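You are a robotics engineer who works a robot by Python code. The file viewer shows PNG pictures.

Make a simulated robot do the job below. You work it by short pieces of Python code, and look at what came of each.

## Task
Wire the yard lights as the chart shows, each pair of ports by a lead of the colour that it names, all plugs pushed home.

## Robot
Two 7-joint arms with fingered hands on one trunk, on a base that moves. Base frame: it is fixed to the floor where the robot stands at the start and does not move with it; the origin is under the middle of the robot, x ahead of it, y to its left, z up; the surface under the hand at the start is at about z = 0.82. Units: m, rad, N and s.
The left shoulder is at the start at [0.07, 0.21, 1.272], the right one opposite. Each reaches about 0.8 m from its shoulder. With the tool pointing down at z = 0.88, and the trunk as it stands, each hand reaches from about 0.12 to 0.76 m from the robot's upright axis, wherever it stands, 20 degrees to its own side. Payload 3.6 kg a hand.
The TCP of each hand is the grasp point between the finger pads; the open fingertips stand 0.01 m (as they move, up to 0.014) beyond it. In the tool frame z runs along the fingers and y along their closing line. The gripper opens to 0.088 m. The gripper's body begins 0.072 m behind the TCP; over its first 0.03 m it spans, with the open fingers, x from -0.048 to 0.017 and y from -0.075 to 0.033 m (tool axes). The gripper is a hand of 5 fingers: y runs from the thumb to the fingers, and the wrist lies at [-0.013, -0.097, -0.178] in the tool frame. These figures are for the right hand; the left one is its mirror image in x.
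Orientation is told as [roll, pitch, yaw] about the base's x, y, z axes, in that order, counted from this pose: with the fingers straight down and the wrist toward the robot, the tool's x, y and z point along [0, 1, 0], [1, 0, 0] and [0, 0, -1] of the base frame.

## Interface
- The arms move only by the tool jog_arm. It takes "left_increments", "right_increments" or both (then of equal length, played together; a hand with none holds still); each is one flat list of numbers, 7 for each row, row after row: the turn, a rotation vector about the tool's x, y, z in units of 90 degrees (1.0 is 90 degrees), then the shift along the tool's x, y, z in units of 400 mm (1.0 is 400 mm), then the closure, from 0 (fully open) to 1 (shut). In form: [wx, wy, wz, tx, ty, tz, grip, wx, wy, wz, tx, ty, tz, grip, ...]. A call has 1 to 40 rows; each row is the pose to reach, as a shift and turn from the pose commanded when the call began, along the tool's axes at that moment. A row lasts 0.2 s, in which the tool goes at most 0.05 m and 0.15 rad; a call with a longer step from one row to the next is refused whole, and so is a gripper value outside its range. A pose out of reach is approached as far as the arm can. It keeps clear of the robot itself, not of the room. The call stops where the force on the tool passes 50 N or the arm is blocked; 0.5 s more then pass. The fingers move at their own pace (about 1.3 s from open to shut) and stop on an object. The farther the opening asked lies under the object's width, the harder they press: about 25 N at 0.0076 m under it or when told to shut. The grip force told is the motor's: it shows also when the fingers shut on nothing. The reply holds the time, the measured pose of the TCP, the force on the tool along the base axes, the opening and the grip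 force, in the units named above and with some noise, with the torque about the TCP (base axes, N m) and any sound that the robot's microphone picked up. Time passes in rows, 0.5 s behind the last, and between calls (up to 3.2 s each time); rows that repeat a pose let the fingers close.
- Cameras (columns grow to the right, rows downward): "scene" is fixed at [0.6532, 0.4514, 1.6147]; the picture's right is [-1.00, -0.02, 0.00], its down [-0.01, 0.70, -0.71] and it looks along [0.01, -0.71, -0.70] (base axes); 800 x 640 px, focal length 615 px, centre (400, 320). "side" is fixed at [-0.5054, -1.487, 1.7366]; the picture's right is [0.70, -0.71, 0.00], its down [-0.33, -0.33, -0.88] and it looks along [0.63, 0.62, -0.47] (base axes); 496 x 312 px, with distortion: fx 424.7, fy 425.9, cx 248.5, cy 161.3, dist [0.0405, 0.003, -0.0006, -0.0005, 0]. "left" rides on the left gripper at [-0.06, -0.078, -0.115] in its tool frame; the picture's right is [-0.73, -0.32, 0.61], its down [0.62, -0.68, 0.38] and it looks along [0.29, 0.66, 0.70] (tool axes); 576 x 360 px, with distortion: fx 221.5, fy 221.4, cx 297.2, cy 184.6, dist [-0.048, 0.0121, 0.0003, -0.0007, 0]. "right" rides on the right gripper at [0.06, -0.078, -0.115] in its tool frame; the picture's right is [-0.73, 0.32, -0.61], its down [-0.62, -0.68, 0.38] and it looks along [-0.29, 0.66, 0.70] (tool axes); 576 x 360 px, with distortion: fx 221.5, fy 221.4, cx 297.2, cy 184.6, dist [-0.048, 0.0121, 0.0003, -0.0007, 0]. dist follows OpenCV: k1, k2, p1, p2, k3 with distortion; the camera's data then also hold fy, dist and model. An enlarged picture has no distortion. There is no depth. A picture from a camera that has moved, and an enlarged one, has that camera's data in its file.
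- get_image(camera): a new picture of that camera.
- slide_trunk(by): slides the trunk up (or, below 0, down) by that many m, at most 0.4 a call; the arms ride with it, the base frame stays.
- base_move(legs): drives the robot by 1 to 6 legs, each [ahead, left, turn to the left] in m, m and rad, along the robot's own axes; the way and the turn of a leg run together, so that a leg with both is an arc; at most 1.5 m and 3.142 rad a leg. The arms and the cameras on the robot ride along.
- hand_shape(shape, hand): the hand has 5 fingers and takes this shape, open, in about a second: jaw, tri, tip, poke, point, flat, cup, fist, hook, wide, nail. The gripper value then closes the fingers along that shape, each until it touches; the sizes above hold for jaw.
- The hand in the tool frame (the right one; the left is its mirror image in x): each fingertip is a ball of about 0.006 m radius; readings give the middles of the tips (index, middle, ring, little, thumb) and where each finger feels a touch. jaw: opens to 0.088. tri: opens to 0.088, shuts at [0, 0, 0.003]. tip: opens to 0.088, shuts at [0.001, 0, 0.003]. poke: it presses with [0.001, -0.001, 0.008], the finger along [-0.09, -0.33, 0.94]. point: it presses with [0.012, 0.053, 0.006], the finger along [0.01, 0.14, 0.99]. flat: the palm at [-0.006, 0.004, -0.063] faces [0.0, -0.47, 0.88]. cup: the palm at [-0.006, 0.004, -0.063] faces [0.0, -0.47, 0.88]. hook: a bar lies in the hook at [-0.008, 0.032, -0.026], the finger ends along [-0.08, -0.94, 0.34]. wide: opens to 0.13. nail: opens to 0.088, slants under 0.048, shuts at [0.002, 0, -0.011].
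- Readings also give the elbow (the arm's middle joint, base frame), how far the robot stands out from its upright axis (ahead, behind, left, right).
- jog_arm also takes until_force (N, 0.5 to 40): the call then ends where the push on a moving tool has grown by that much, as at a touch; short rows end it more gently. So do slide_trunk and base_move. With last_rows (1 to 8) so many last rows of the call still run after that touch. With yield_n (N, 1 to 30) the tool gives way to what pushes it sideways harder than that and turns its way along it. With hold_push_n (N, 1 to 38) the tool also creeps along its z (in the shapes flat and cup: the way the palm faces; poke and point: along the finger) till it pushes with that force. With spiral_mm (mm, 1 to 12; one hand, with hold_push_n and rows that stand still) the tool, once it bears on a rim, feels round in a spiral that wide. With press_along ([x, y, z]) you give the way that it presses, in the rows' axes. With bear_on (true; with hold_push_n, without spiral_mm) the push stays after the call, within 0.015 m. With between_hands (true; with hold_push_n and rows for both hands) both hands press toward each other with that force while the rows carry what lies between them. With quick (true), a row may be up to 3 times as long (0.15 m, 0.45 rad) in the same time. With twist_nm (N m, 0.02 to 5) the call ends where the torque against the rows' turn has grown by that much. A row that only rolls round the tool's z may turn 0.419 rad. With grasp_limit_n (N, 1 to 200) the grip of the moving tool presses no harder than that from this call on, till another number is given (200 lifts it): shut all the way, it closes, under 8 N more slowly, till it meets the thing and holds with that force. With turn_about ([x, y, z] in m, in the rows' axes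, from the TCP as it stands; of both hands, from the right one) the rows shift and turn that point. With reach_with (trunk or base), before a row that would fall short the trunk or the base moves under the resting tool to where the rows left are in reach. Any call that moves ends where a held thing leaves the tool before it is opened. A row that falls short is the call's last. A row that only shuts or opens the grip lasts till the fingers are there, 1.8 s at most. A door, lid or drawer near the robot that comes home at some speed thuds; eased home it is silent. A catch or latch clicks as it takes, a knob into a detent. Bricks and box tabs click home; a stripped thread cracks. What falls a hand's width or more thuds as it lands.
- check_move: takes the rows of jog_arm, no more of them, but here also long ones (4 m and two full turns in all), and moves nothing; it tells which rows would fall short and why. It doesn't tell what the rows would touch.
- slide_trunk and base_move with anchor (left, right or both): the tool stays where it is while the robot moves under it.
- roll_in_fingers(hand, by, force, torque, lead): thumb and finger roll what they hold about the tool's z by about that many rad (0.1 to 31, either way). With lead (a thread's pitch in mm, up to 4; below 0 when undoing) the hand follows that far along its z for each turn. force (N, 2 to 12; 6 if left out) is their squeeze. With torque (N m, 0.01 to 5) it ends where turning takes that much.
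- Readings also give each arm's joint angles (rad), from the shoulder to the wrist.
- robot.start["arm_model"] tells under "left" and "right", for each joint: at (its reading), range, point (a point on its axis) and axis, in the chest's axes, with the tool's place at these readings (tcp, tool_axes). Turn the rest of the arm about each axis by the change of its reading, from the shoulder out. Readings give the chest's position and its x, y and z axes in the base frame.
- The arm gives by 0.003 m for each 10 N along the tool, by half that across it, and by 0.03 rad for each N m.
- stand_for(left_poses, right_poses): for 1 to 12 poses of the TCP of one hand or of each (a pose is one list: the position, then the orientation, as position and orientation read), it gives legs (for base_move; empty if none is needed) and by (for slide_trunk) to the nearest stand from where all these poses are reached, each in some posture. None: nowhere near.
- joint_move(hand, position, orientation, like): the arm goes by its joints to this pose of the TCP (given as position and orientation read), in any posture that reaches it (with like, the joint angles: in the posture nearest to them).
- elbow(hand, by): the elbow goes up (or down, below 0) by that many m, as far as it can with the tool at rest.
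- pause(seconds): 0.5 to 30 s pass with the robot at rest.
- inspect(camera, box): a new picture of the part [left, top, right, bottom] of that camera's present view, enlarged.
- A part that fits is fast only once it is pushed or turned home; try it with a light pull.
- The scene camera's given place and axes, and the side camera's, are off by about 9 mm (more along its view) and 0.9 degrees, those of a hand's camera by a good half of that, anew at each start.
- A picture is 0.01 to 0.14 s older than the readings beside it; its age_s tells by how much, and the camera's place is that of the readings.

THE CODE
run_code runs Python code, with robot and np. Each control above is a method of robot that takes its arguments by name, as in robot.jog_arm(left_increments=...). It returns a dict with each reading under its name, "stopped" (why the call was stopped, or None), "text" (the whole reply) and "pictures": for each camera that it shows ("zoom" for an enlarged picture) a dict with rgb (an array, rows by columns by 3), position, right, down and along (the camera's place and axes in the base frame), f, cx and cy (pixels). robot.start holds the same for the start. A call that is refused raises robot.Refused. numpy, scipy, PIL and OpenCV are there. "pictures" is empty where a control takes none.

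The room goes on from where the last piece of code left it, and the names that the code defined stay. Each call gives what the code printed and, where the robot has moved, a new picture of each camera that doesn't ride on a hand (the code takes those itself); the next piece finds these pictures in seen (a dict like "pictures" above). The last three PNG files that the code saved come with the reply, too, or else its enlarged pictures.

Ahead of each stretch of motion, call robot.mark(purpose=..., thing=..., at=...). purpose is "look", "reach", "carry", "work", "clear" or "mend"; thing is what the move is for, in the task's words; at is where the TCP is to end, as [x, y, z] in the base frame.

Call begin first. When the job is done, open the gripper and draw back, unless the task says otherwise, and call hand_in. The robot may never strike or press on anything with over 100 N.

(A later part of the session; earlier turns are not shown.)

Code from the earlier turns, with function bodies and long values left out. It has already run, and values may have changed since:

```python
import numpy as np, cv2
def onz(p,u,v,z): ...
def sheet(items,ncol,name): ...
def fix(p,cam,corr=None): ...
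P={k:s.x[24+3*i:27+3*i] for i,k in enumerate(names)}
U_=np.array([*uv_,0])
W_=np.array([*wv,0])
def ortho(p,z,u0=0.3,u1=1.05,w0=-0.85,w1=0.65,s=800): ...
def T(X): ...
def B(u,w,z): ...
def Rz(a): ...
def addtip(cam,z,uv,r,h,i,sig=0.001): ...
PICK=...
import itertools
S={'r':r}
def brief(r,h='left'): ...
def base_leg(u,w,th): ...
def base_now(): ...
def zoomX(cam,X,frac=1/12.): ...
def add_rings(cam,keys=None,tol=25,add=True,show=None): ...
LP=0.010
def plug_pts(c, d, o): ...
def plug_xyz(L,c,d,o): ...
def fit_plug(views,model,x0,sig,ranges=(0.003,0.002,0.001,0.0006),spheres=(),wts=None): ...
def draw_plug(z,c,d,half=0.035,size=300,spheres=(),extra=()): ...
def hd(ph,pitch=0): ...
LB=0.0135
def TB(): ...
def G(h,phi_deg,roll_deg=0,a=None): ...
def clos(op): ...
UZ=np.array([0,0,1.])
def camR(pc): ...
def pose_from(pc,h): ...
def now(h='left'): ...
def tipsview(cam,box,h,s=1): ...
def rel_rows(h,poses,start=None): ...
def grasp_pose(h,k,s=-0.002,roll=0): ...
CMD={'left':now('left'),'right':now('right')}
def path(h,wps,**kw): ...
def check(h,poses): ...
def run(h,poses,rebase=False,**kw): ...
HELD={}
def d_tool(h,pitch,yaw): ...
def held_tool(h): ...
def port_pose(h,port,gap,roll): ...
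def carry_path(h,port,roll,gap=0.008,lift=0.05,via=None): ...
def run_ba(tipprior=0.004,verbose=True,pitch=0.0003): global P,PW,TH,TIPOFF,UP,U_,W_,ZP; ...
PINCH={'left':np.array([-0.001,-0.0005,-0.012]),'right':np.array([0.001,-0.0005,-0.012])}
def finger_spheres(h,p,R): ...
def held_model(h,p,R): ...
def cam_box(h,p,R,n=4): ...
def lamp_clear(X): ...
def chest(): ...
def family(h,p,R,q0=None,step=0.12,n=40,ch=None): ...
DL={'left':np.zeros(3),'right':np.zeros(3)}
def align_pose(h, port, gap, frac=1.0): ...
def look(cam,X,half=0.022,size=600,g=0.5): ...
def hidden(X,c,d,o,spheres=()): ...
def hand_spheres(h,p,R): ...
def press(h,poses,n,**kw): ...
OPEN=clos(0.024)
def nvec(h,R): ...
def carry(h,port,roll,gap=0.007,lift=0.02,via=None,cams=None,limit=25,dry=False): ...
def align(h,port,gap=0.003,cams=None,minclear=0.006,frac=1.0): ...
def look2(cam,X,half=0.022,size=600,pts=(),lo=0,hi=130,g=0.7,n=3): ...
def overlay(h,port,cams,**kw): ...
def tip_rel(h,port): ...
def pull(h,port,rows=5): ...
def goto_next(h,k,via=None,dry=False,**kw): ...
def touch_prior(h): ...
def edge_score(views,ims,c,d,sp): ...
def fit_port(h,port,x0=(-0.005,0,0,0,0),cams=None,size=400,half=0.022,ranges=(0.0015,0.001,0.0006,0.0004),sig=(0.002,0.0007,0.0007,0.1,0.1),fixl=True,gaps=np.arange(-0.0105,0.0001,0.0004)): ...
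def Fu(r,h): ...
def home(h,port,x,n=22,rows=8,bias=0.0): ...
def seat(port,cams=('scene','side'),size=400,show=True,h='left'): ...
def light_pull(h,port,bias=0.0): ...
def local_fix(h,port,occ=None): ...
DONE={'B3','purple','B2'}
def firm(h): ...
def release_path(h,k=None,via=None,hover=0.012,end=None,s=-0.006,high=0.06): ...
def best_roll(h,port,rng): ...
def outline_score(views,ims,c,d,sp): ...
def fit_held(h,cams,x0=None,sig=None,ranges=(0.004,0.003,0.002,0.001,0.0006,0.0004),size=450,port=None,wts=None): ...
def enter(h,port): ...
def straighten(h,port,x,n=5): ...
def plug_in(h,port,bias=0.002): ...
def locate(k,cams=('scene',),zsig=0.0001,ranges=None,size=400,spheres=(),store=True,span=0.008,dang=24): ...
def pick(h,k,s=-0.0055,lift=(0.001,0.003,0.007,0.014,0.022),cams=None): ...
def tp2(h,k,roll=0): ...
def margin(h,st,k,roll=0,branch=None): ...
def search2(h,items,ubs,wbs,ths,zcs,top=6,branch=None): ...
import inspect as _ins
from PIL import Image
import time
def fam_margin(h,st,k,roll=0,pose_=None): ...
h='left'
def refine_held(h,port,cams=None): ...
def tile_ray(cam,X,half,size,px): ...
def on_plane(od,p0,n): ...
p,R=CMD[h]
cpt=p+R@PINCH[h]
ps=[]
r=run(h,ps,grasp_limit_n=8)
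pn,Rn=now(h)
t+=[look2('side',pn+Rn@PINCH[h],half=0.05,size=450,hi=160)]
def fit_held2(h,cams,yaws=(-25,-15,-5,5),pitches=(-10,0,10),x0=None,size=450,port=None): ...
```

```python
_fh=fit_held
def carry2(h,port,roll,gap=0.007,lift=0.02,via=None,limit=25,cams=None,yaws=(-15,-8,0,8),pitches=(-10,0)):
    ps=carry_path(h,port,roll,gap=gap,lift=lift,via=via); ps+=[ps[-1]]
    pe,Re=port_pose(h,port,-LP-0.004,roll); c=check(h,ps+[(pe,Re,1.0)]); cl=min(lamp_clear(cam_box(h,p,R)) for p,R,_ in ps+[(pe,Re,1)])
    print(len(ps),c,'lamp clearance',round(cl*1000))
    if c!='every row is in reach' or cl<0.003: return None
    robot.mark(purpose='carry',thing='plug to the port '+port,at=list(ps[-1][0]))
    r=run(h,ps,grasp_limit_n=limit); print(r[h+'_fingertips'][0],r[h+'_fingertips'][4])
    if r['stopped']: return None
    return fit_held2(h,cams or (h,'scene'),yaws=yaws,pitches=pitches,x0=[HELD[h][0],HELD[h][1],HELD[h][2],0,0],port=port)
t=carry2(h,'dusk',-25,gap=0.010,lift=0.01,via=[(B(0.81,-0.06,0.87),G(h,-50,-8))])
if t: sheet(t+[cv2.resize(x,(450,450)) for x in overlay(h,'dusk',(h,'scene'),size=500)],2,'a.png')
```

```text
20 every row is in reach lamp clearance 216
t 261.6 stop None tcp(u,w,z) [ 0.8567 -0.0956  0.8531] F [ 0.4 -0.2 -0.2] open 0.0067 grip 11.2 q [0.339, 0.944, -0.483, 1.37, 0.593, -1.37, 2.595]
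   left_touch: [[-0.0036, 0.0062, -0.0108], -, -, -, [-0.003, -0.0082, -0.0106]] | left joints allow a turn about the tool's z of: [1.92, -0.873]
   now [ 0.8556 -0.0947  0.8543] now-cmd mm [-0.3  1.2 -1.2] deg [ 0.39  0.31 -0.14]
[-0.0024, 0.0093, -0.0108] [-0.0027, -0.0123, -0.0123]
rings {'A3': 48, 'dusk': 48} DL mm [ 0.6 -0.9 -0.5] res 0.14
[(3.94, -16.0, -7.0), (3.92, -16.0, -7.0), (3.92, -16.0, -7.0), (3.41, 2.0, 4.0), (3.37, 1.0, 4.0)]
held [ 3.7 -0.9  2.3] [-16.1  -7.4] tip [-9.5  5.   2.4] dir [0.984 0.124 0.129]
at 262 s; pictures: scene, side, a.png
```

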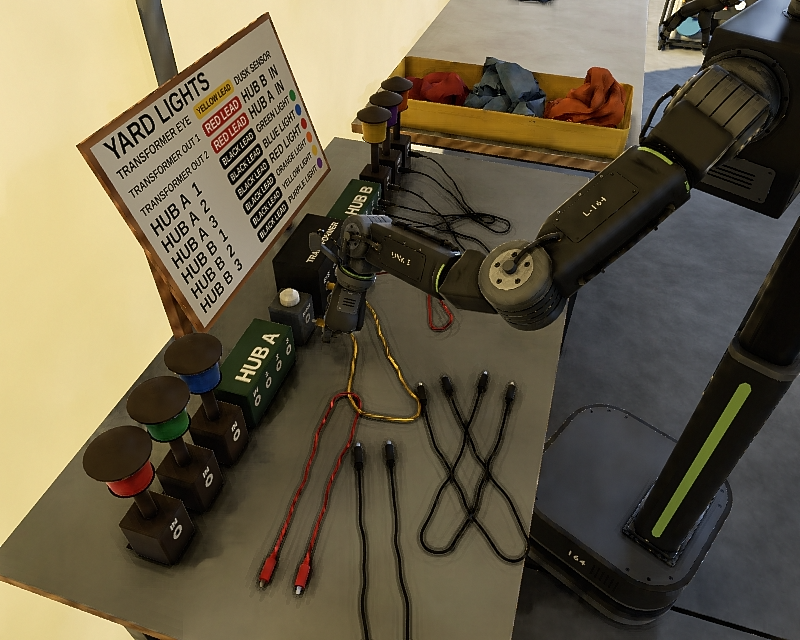

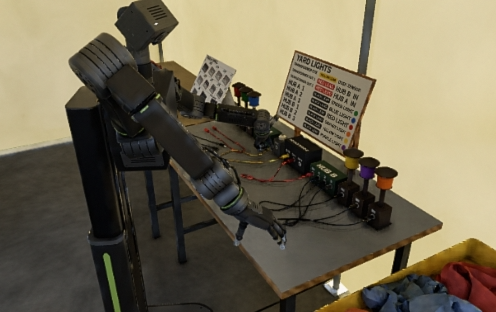

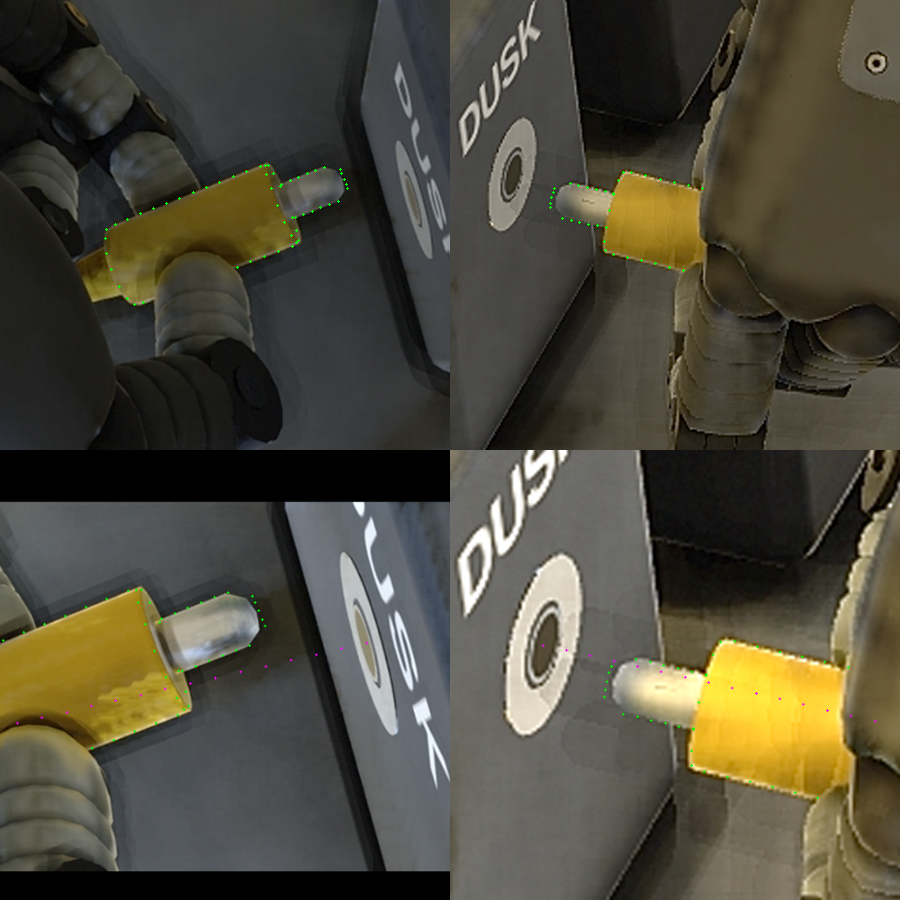

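```python
def align2(h,port,gap=0.003,frac=1.0,minclear=0.005,cams=None):
    for fr in np.linspace(frac,0,6):
        pe,Re=align_pose(h,port,gap,fr); pn,Rn=now(h)
        cl=lamp_clear(cam_box(h,pe+(pn-CMD[h][0])+DL[h]+(gap+LP+0.003)*U_,Re))
        ps=path(h,[(pe,Re)],vp=0.005,vr=0.07,ease=False); ps+=[ps[-1]]*2
        if cl>minclear and check(h,ps+[(pe+(gap+LP+0.006)*U_,Re,1.0)])=='every row is in reach': break
    print('frac',fr,'clear',round(cl*1000),len(ps))
    r=run(h,ps); x=HELD[h]
    t=fit_held2(h,cams or (h,'scene'),yaws=np.degrees(x[4])+np.array([-6,0,6]),pitches=np.degrees(x[3])+np.array([-6,0,6]),x0=[x[0],x[1],x[2],0,0],port=port)
    return t+[cv2.resize(x,(450,450)) for x in overlay(h,port,cams or (h,'scene'),size=500)]
sheet(align2(h,'dusk',frac=0.8),2,'a.png')
```

```text
frac 0.8 clear 236 5
t 262.9 stop None tcp(u,w,z) [ 0.8618 -0.0958  0.8538] F [-0.3 -1.2 -0.1] open 0.0073 grip 11.4 q [0.454, 0.955, -0.583, 1.276, 0.702, -1.386, 2.436]
   left_mean force: [-0.1, 0.19, -0.01] | left_touch: [[-0.0028, 0.0053, -0.011], -, -, -, [-0.0046, -0.008, -0.0117]] | right_mean force: [0.22, -0.18, 0.23] | left joints allow a turn about the tool's z of: [3.142, -1.047]
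   now [ 0.8605 -0.0971  0.8541] now-cmd mm [ 0.1  1.4 -1.7] deg [0.27 0.2  0.24]
rings {'A3': 48, 'dusk': 48} DL mm [0.3 1.5 0.8] res 0.97
[(4.09, -20.0, -8.0), (4.09, -20.0, -8.0), (4.09, -20.0, -8.0), (4.09, -20.0, -8.0), (4.09, -20.0, -8.0)]
held [ 3.4 -1.2  2.6] [-20.1  -7.9] tip [-3.3  3.1  3. ] dir [0.994 0.05  0.095]
at 263 s; pictures: scene, side, a.png
```

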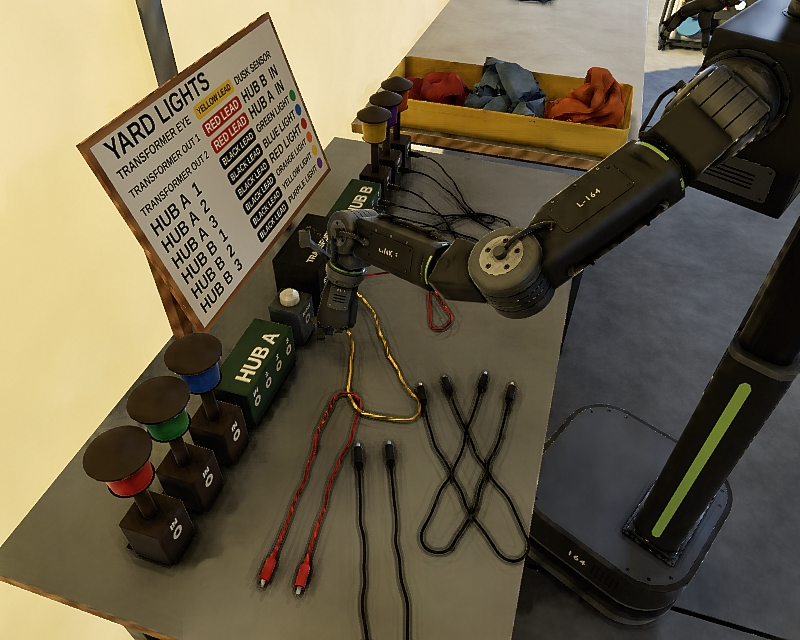

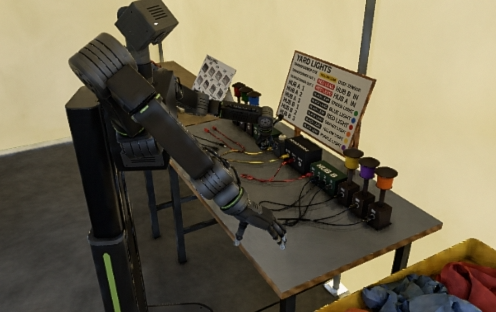

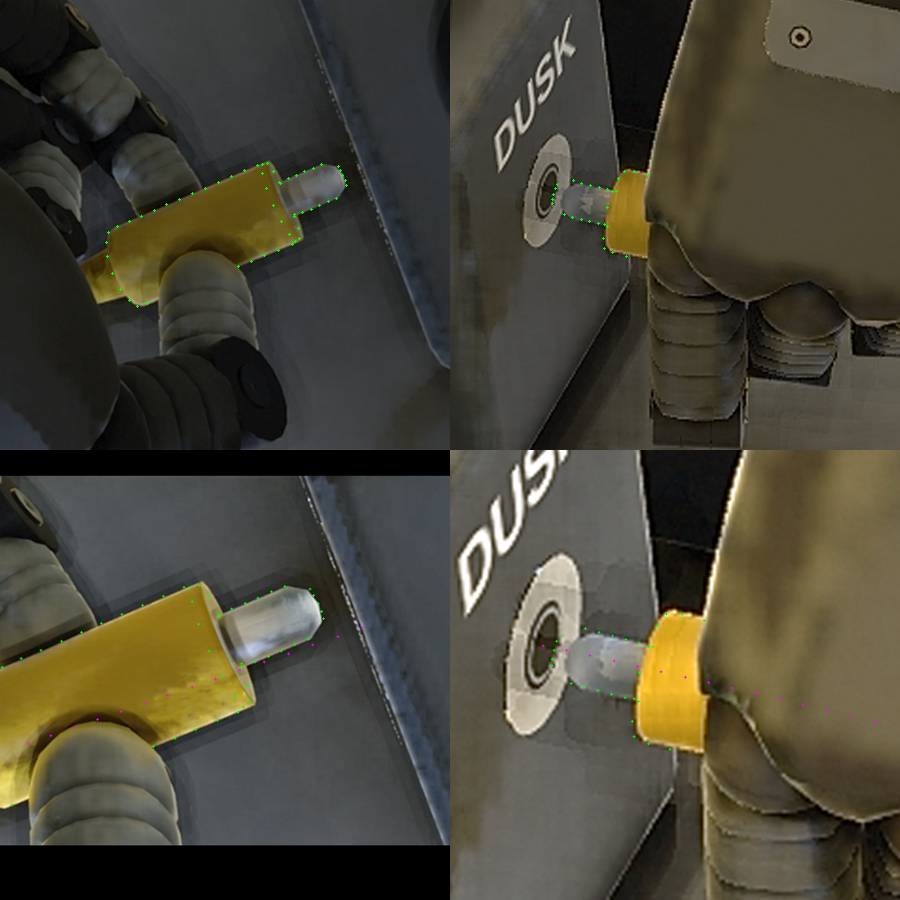

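```python
x=HELD[h].copy()
for dl in ((0.0006,-0.0009,-0.0005),(0,0,0),(0.0003,0.0015,0.0008)):
    DL[h]=B(*dl); print('DL',dl)
    t=fit_held2(h,(h,'scene','side'),yaws=[-8],pitches=[-18],x0=[x[0],x[1],x[2],0,0]); print((tip_rel(h,'dusk')[0]*1000).round(1))
    if dl[1]<0: tt=t
DL[h]=B(0.0006,-0.0009,-0.0005)
an=np.linspace(0,2*np.pi,24,endpoint=False); ring=P['dusk']+0.009*(np.cos(an)[:,None]*W_+np.sin(an)[:,None]*UZ)
ax=P['dusk']-np.arange(0,0.04,0.003)[:,None]*U_
tt+=[look2(c,P['dusk']-0.008*U_,half=0.018,size=450,pts=[(ring,(255,0,255)),(ax,(0,255,255))],hi=130 if c==h else 200) for c in (h,'scene','side')]
sheet(tt,3,'a.png')
```

```text
DL (0.0006, -0.0009, -0.0005)
[(6.44, -15.0, -5.0)]
held [ 3.5 -1.8  3.7] [-14.7  -4.7] tip [ 0.8878 -0.0926  0.8666] dir [ 0.998  0.066 -0.013]
[-2.4  1.  -0. ]
DL (0, 0, 0)
[(6.35, -17.0, -6.0)]
held [ 3.8 -1.5  3. ] [-17.2  -6. ] tip [ 0.8873 -0.0917  0.8677] dir [0.997 0.062 0.036]
[-2.9  1.9  1.1]
DL (0.0003, 0.0015, 0.0008)
[(6.19, -22.0, -9.0)]
held [ 3.7 -0.8  1.8] [-22.1  -8.8] tip [ 0.8869 -0.0905  0.8698] dir [0.99  0.047 0.133]
[-3.3  3.1  3.2]
at 263 s; pictures: a.png
```

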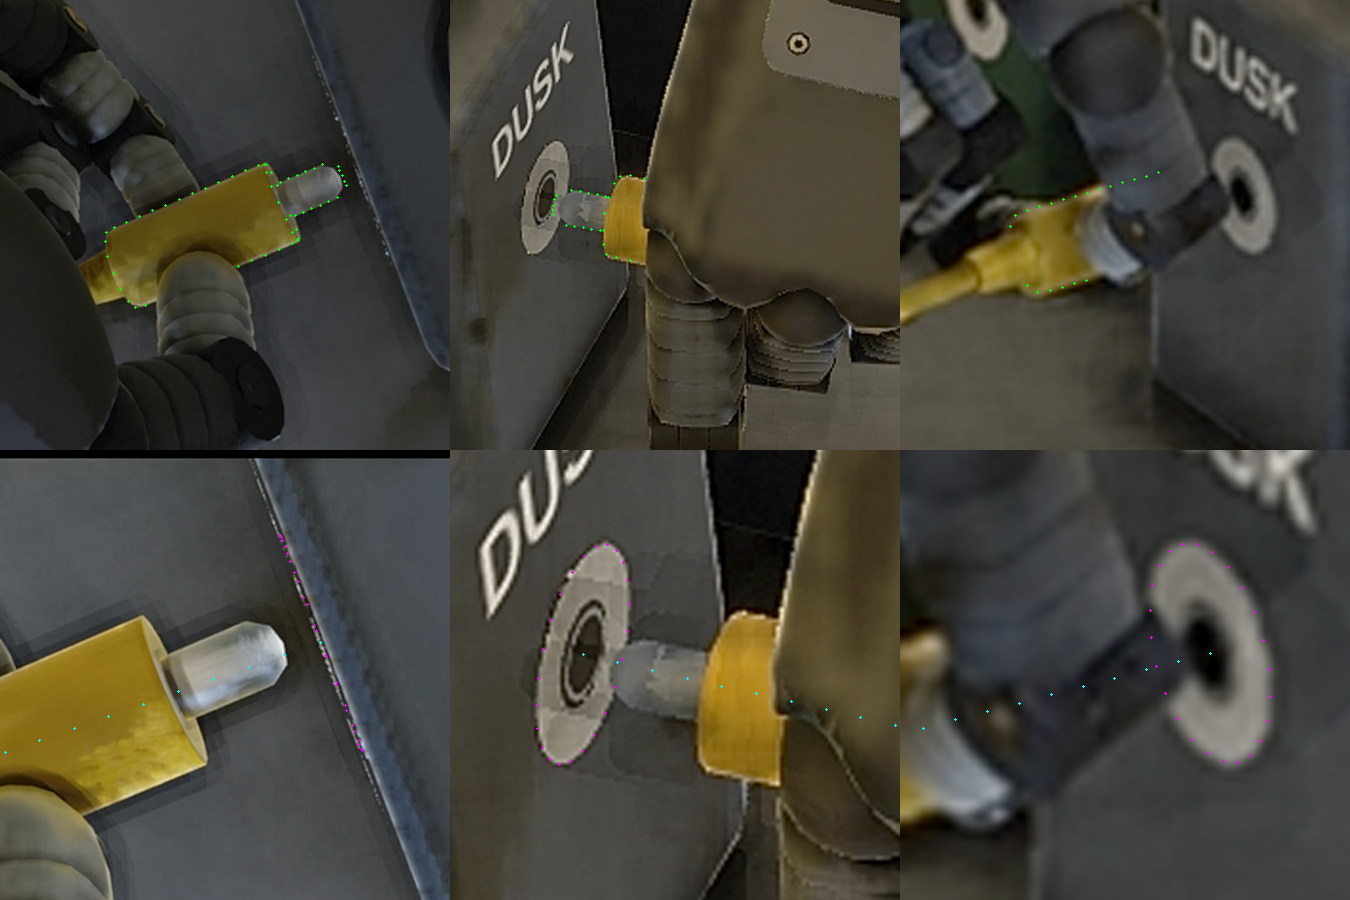

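```python
_local_fix=local_fix
def local_fix(h,port):
    pc=robot.get_image(camera=h)['pictures'][h]; du=(P[port]-np.array(pc['position']))@U_
    if du<0.008: print('face edge-on, DL kept',(T(DL[h])*1000).round(1)); return
    return _local_fix(h,port)
DL[h]=B(0.0005,-0.0002,-0.0001)
fit_held2(h,(h,'scene','side'),yaws=[-6],pitches=[-17],x0=[0.0037,0,0,0,0]); print((tip_rel(h,'dusk')[0]*1000).round(1))
x,tiles=enter(h,'dusk'); S['x']=x
sheet(tiles+[look2('side',P['dusk']-0.008*U_,half=0.022,size=400,hi=200)],3,'a.png')
```

```text
[(6.39, -16.0, -6.0)]
held [ 3.6 -1.5  3.2] [-16.5  -5.8] tip [ 0.8876 -0.0919  0.8674] dir [0.998 0.06  0.023]
[-2.6  1.7  0.8]
t 264.8 stop stopped in row 7 (left hand): the force on the tool changed by as much as was asked; the commanded pose now lies on the row's line, as far along as the tool got tcp(u,w,z) [ 0.87   -0.0992  0.8537] F [-0.9  0.8 -0.3] open 0.0071 grip 24.0 q [0.553, 0.979, -0.733, 1.23, 0.77, -1.339, 2.463]
   left_touch: [[-0.0034, 0.0047, -0.0113], -, -, -, [-0.0022, -0.0069, -0.0117]] | left joints allow a turn about the tool's z of: [3.142, -0.873] | stopped in row 7 (left hand): the force on the tool changed by as much as was asked; the commanded pose now lies on the row's line, as far along as the tool got
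   now [ 0.8672 -0.0987  0.8538] now-cmd mm [-6.2  0.4 -2.6] deg [0.32 0.22 0.28]
face edge-on, DL kept [ 0.5 -0.2 -0.1]
scan -6.1 gap,w,z mm [-6.26 -0.22 -0.23] yaw,pitch [ 3.2 -4.5] body centre rel mm [-19.7  -1.3   1.3]
at 265 s; pictures: scene, side, a.png
```

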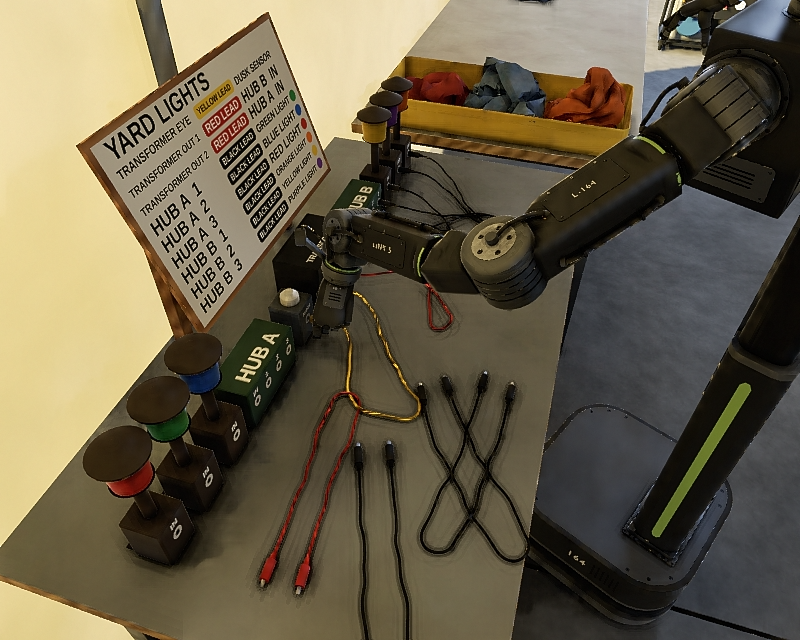

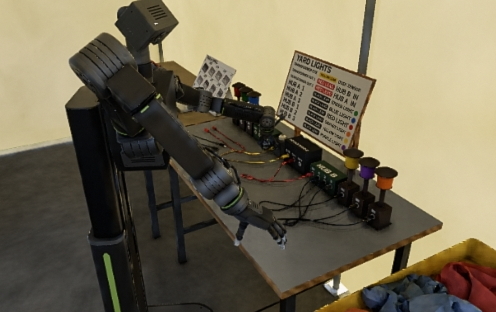

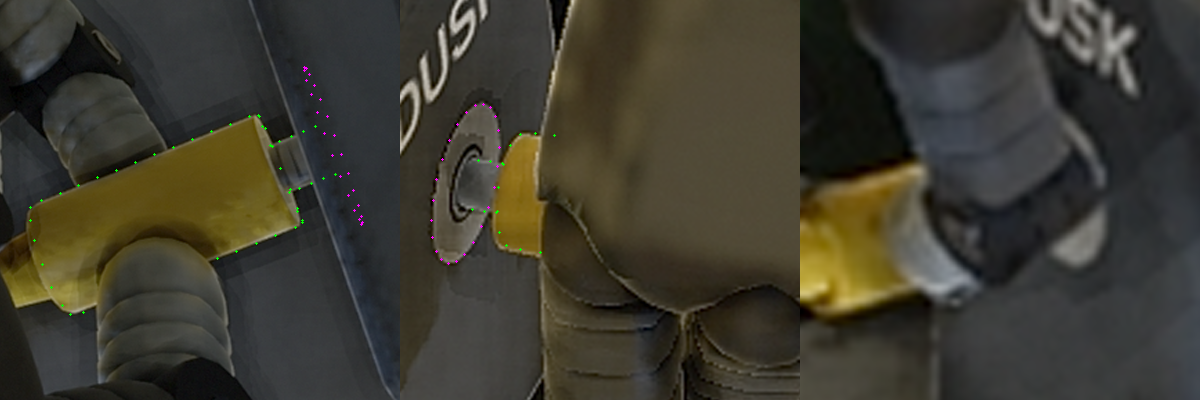

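```python
x=S['x'].copy(); x[3:]*=0.7
ok,t2=home(h,'dusk',x,n=21,bias=0.002); print(ok)
if ok: DONE.add('dusk')
sheet(t2+[look2('side',P['dusk']-0.008*U_,half=0.022,size=400,hi=200)],3,'a.png')
```

```text
t 267.0 stop None tcp(u,w,z) [ 0.8782 -0.0982  0.8541] F [-11.8   3.   -1.5] open 0.0072 grip 24.8 q [0.592, 0.944, -0.737, 1.157, 0.757, -1.335, 2.424]
   left_mean force: [-9.6, 4.99, -1.47] | left_touch: [[-0.0037, 0.0064, -0.0114], -, -, -, [-0.0011, -0.0055, -0.0124]] | right_mean force: [0.08, 0.1, -0.19] | left joints allow a turn about the tool's z of: [2.967, -0.873] | heard: snap
   now [ 0.8774 -0.0967  0.8545] now-cmd mm [10.2  3.   0.6] deg [ 0.18 -0.04  0.11]
face edge-on, DL kept [ 0.5 -0.2 -0.1]
scan -6.5 gap,w,z mm [-6.43  1.74  0.12] yaw,pitch [0.4 3.8] body centre rel mm [-19.9   1.6  -1.2]
NOT HOME?
False
at 267 s; pictures: scene, side, a.png
```

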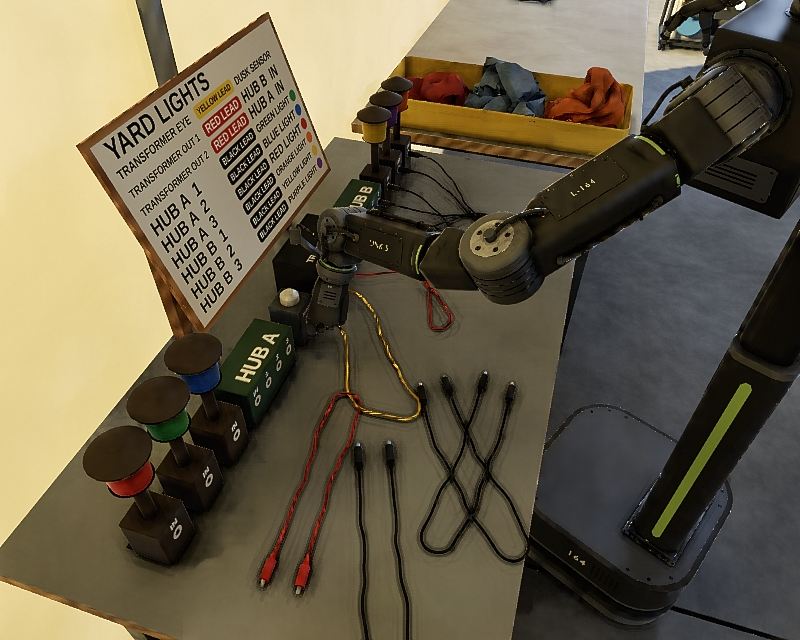

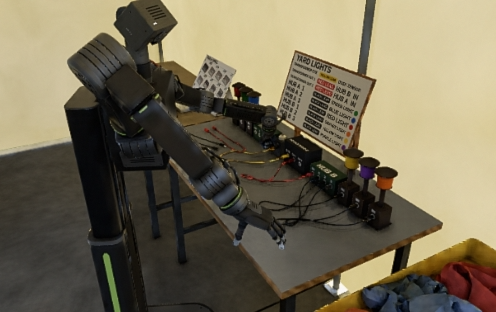

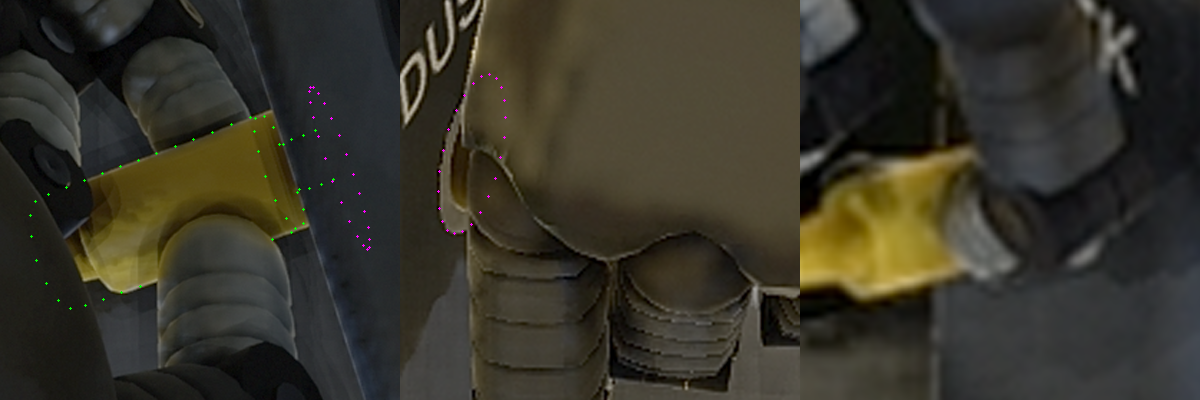

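```python
_fit_port=fit_port
def fit_port(h,port,x0=(-0.005,0,0,0,0),**kw):
    if x0[0]>-0.001 and 'gaps' not in kw: kw['gaps']=np.arange(-0.0048,0.0001,0.0004)
    return _fit_port(h,port,x0=x0,**kw)
ok,t2=light_pull(h,'dusk'); print(ok)
sheet(t2+[look2('side',P['dusk']-0.008*U_,half=0.022,size=400,hi=200)],3,'a.png')
pic=robot.get_image(camera='scene')['pictures']['scene']
Image.fromarray(ortho(fix(pic,'scene'),0.825,0.42,0.96,-0.35,0.45,1500)).save('b.png')
```

```text
t 267.9 stop None tcp(u,w,z) [ 0.8783 -0.0991  0.8527] F [-4.8  2.2 -0.2] open 0.0072 grip 25.5 q [0.579, 0.953, -0.733, 1.175, 0.759, -1.333, 2.431]
   left_touch: [[-0.0029, 0.0061, -0.0109], -, -, -, [-0.0031, -0.0071, -0.0113]] | left joints allow a turn about the tool's z of: [2.967, -0.873]
   now [ 0.8775 -0.0984  0.854 ] now-cmd mm [ 5.7 -2.6 -0. ] deg [-0.08 -0.08 -0.13]
t 268.6 stop None tcp(u,w,z) [ 0.8761 -0.0991  0.8548] F [ 2.2  1.3 -0.2] open 0.0071 grip 25.3 q [0.569, 0.962, -0.73, 1.196, 0.763, -1.335, 2.44]
   left_touch: [[-0.0032, 0.0064, -0.0107], -, -, -, [-0.003, -0.0078, -0.0121]] | left joints allow a turn about the tool's z of: [2.967, -0.873]
   now [ 0.8761 -0.0975  0.8538] now-cmd mm [ 1.5  0.9 -0.2] deg [-0.03  0.04 -0.13]
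face edge-on, DL kept [ 0.5 -0.2 -0.1]
scan -0.4 gap,w,z mm [-0.56  0.86  0.93] yaw,pitch [-0.4 12.8] body centre rel mm [-13.7   1.   -2.2]
True
at 269 s; pictures: scene, side, a.png, b.png
```

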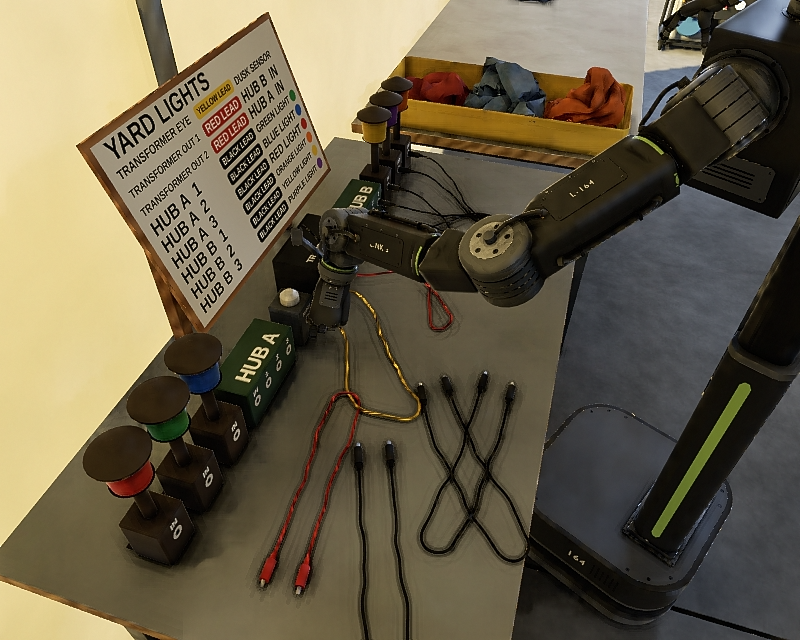

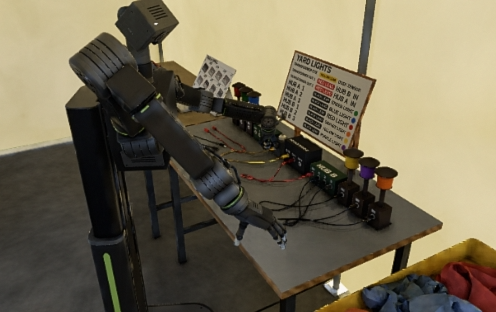

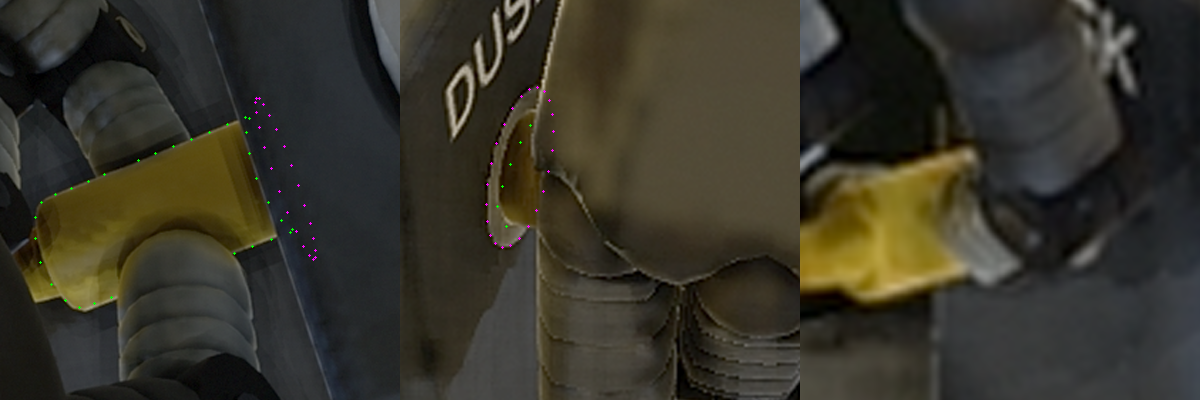

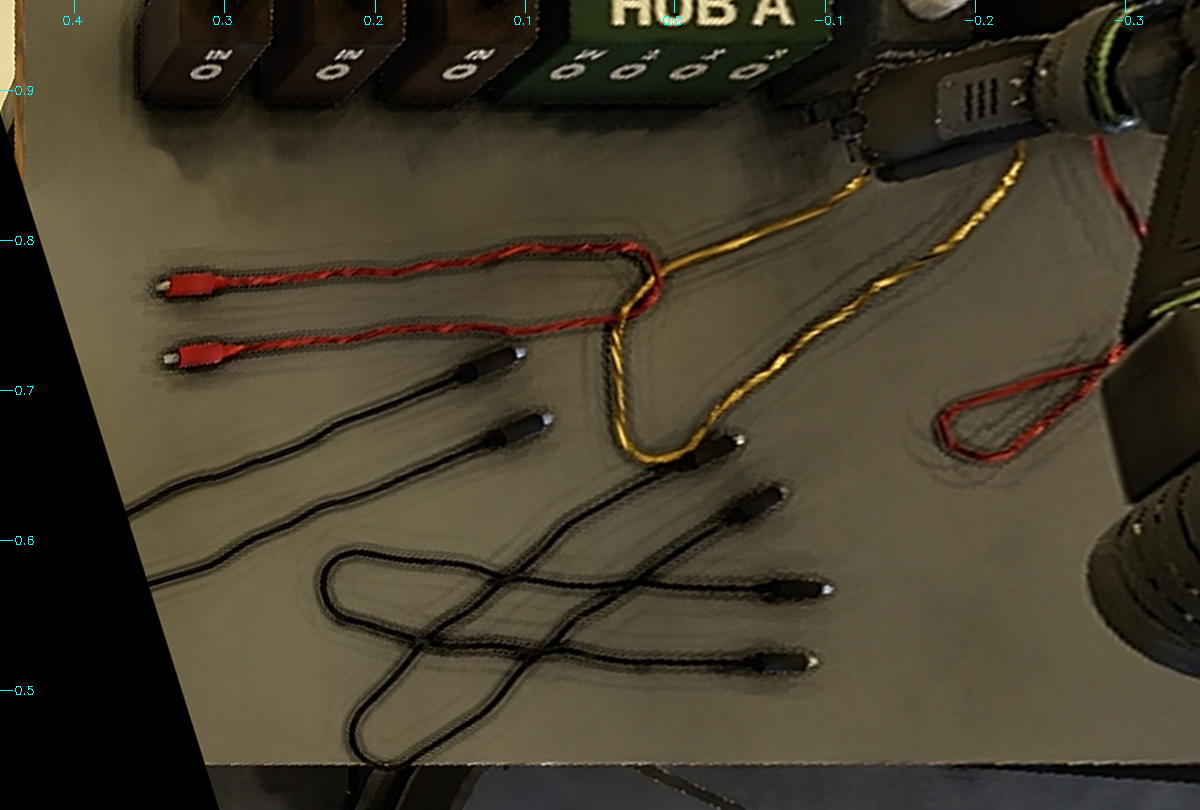

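```python
DONE.add('dusk')
PICK['R1a']=(0.770,0.322,92,0.8275); PICK['R1b']=(0.724,0.316,98,0.8275)
t=locate('R1a',('scene',),dang=12,span=0.004)+locate('R1b',('scene',),dang=12,span=0.004); sheet(t,2,'a.png')
HELD['right']=np.array([0.0035,-0.002,0.001,np.radians(-4.5),np.radians(-2)])
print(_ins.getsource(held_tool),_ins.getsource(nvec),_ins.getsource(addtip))
best_roll('right','AIN',[-20,0,10,20,30,35,40,46])
t0=time.time(); out=[]
for st in itertools.product([0.19,0.22],[0.05,0.10,0.15,0.2],[15,25,35],[1.2783]):
    o={(k,ro):fam_margin('right',st,k,ro)[0] for k,ro in [('R1a',0),('R1b',0),('out2',35),('AIN',35)]}
    out.append((min(o.values()),st,o))
for m_,st,o in sorted(out,key=lambda a:-a[0])[:10]: print(m_,st,o)
print(time.time()-t0)
```

```text
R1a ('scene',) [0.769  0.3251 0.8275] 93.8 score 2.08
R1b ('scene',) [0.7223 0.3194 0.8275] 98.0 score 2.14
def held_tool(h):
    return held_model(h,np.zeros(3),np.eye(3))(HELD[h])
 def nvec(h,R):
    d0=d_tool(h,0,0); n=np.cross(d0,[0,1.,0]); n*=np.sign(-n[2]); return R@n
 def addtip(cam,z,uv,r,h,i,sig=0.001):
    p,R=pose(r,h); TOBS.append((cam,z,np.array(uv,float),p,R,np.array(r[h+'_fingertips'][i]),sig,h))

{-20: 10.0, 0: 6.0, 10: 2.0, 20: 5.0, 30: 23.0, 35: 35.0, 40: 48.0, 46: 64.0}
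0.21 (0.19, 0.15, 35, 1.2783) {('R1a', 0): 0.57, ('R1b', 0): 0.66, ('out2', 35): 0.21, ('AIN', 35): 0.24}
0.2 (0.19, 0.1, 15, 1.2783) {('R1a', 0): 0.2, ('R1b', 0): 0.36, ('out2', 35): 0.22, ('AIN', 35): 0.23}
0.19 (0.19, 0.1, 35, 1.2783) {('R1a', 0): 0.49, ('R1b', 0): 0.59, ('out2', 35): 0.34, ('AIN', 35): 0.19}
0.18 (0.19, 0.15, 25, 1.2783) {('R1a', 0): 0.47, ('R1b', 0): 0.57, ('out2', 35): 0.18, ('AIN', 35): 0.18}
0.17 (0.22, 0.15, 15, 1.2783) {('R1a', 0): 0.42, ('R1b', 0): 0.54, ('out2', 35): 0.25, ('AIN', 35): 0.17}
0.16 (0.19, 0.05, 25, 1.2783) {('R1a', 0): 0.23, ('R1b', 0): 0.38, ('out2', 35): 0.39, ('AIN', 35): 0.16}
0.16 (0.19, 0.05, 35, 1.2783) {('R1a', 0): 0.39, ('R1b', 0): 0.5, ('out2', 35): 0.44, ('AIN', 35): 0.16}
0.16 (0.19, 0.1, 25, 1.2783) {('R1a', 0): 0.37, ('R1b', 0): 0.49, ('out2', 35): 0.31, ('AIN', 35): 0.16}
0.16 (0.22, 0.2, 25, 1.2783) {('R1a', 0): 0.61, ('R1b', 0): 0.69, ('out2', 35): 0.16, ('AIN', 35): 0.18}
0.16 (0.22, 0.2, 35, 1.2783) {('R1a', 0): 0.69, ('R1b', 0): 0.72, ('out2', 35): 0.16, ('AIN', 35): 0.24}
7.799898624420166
at 269 s; pictures: a.png
```

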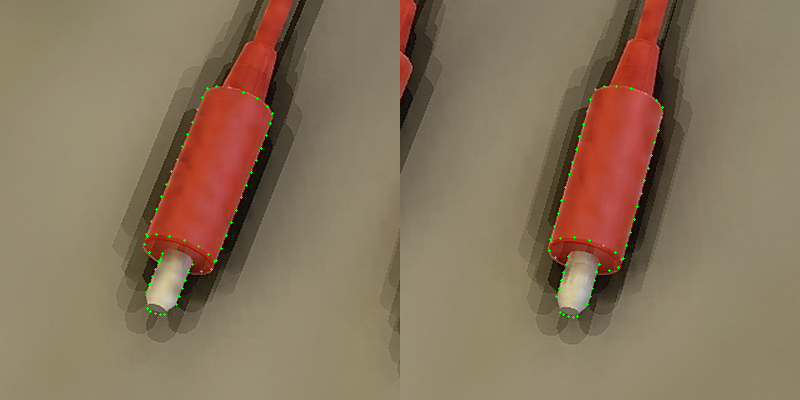

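```python
out=[]
for st in itertools.product([0.13,0.16,0.19],[0.08,0.11,0.14],[22,30,38],[1.2783]):
    o={(k,ro):fam_margin('right',st,k,ro)[0] for k,ro in [('R1a',0),('out2',35),('AIN',35),('AIN',45)]}
    out.append((min(o.values()),st,o))
for m_,st,o in sorted(out,key=lambda a:-a[0])[:8]: print(m_,st,o)
st=sorted(out,key=lambda a:-a[0])[0][1]
for k,ro in [('R1a',0),('R1b',0),('out2',35),('AIN',35),('AIN',45)]: print(k,ro,*fam_margin('right',st,k,ro))
```

```text
0.25 (0.16, 0.08, 38, 1.2783) {('R1a', 0): 0.41, ('out2', 35): 0.28, ('AIN', 35): 0.25, ('AIN', 45): 0.29}
0.24 (0.19, 0.14, 38, 1.2783) {('R1a', 0): 0.58, ('out2', 35): 0.24, ('AIN', 35): 0.25, ('AIN', 45): 0.3}
0.22 (0.16, 0.08, 30, 1.2783) {('R1a', 0): 0.3, ('out2', 35): 0.25, ('AIN', 35): 0.22, ('AIN', 45): 0.26}
0.2 (0.16, 0.11, 38, 1.2783) {('R1a', 0): 0.47, ('out2', 35): 0.2, ('AIN', 35): 0.27, ('AIN', 45): 0.32}
0.2 (0.19, 0.11, 38, 1.2783) {('R1a', 0): 0.54, ('out2', 35): 0.32, ('AIN', 35): 0.2, ('AIN', 45): 0.26}
0.18 (0.19, 0.11, 22, 1.2783) {('R1a', 0): 0.35, ('out2', 35): 0.26, ('AIN', 35): 0.18, ('AIN', 45): 0.27}
0.17 (0.16, 0.11, 30, 1.2783) {('R1a', 0): 0.37, ('out2', 35): 0.17, ('AIN', 35): 0.22, ('AIN', 45): 0.3}
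0.17 (0.19, 0.08, 22, 1.2783) {('R1a', 0): 0.27, ('out2', 35): 0.32, ('AIN', 35): 0.17, ('AIN', 45): 0.25}
R1a 0 0.41 [ 0.8   0.58 -1.33  1.19  0.17 -0.6   2.03]
R1b 0 0.53 [ 0.72  0.64 -1.31  1.38  0.1  -0.66  2.04]
out2 35 0.28 [ 0.41  1.43 -1.23  0.96  1.78 -0.45  2.05]
AIN 35 0.25 [ 1.44 -0.15  2.25  1.24 -1.52 -0.47  1.31]
AIN 45 0.29 [ 1.42 -0.12  2.23  1.27 -1.16 -0.62  1.04]
at 269 s; pictures: none, as the robot has not moved
```

```python
def RF(x,y,z):
    bx,by,hd_=S['r']['robot x, y, heading']; return np.array([bx,by,0])+Rz(hd_)@np.array([x,y,z])
ppark=RF(0.32,0.44,0.99); Rpark=G(h,-60,0); print(T(ppark))
ok=False
for via in ([(B(0.76,-0.10,0.95),G(h,-30,-15),OPEN)],[(B(0.76,-0.10,0.95),G(h,-40,-8),OPEN)],[]):
    ps=release_path(h,via=via,end=[(ppark,Rpark,OPEN)]); c=check(h,ps); print(len(ps),c[:200])
    if c=='every row is in reach': ok=True; break
if ok:
    robot.mark(purpose='clear',thing='plug of the yellow lead in DUSK SENSOR',at=list(ppark))
    r=run(h,ps); DL[h]=np.zeros(3)
    sheet(seat('dusk')+seat('eye'),4,'a.png'); print(r['stands out'],r['left_elbow'])
    print(base_leg(0.19,0.115,27))
```

```text
[ 0.67157712 -0.08953068  0.99      ]
15 every row is in reach
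t 273.0 stop None tcp(u,w,z) [ 0.6706 -0.0909  0.9892] F [0.5 0.4 0.6] open 0.0244 grip 0.1 q [0.492, 2.007, -1.464, 2.388, -0.326, -0.672, 2.983]
   left joints allow a turn about the tool's z of: [0.524, -2.793]
   now [ 0.6692 -0.0909  0.9896] now-cmd mm [-2.4 -1.4 -0.4] deg [0.16 0.07 0.15]
dusk gap,w,z mm [-0.62  0.03 -0.06] yaw,pitch [0.9 0.6]
eye gap,w,z mm [-0.46 -0.06 -0.25] yaw,pitch [0.2 0.6]
[0.41, 0.267, 0.563, 0.507] [0.4365, -0.0306, 1.3687]
[0.0026772549206655187, 0.48615978536041116, 0.9041294777673716]
at 273 s; pictures: scene, side, a.png
```

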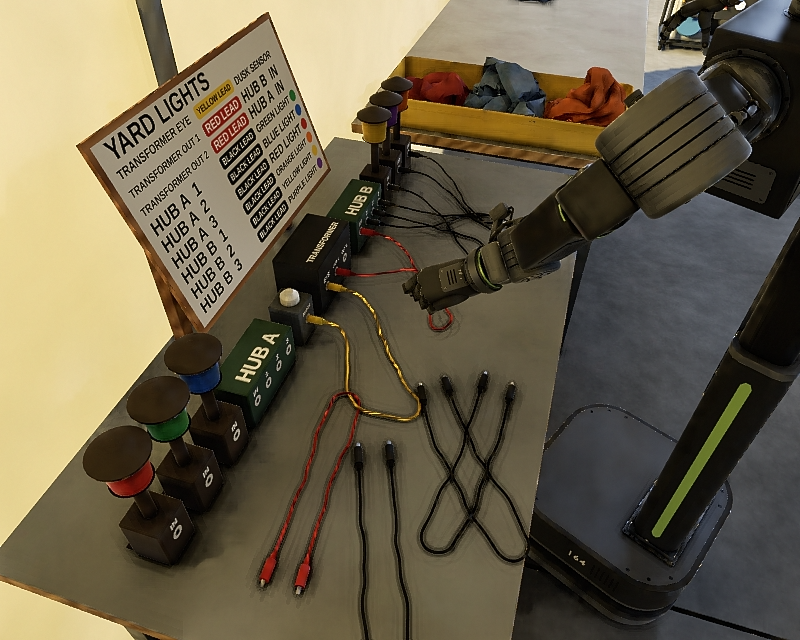

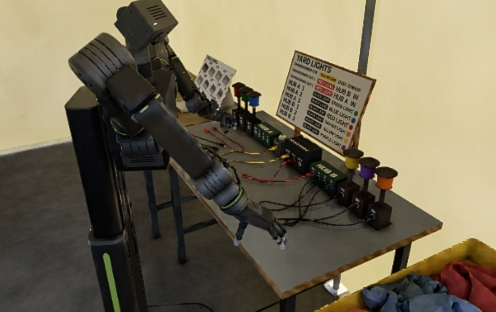

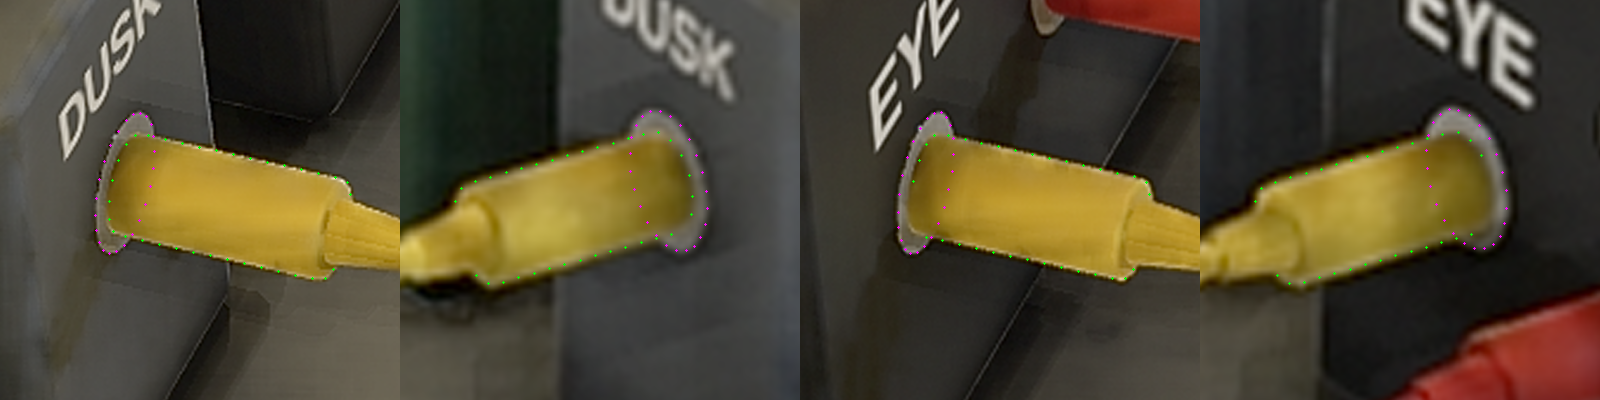

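```python
z=robot.inspect(camera='side',box=[60,20,280,220])['pictures']['zoom']; Image.fromarray(np.asarray(z['rgb'])).resize((992,624)).save('a.png')
f=fix(seen['side'],'side')
for uv in [(88,66),(100,90),(135,75),(165,125),(200,100),(225,105),(160,110)]:
    print(uv,[T(onz(f,*uv,zz)).round(2) for zz in (0.6,0.82)])
Image.fromarray(np.asarray(robot.get_image(camera='left')['pictures']['left']['rgb'])).resize((1152,720)).save('b.png')
```

```text
(88, 66) [array([0.55, 2.73, 0.6 ]), array([0.43, 1.9 , 0.82])]
(100, 90) [array([0.49, 1.96, 0.6 ]), array([0.38, 1.27, 0.82])]
(135, 75) [array([0.86, 2.23, 0.6 ]), array([0.68, 1.49, 0.82])]
(165, 125) [array([0.71, 1.01, 0.6 ]), array([0.56, 0.51, 0.82])]
(200, 100) [array([1.11, 1.34, 0.6 ]), array([0.88, 0.78, 0.82])]
(225, 105) [array([1.23, 1.15, 0.6 ]), array([0.98, 0.62, 0.82])]
(160, 110) [array([0.77, 1.29, 0.6 ]), array([0.61, 0.74, 0.82])]
at 273 s; pictures: a.png, b.png
```

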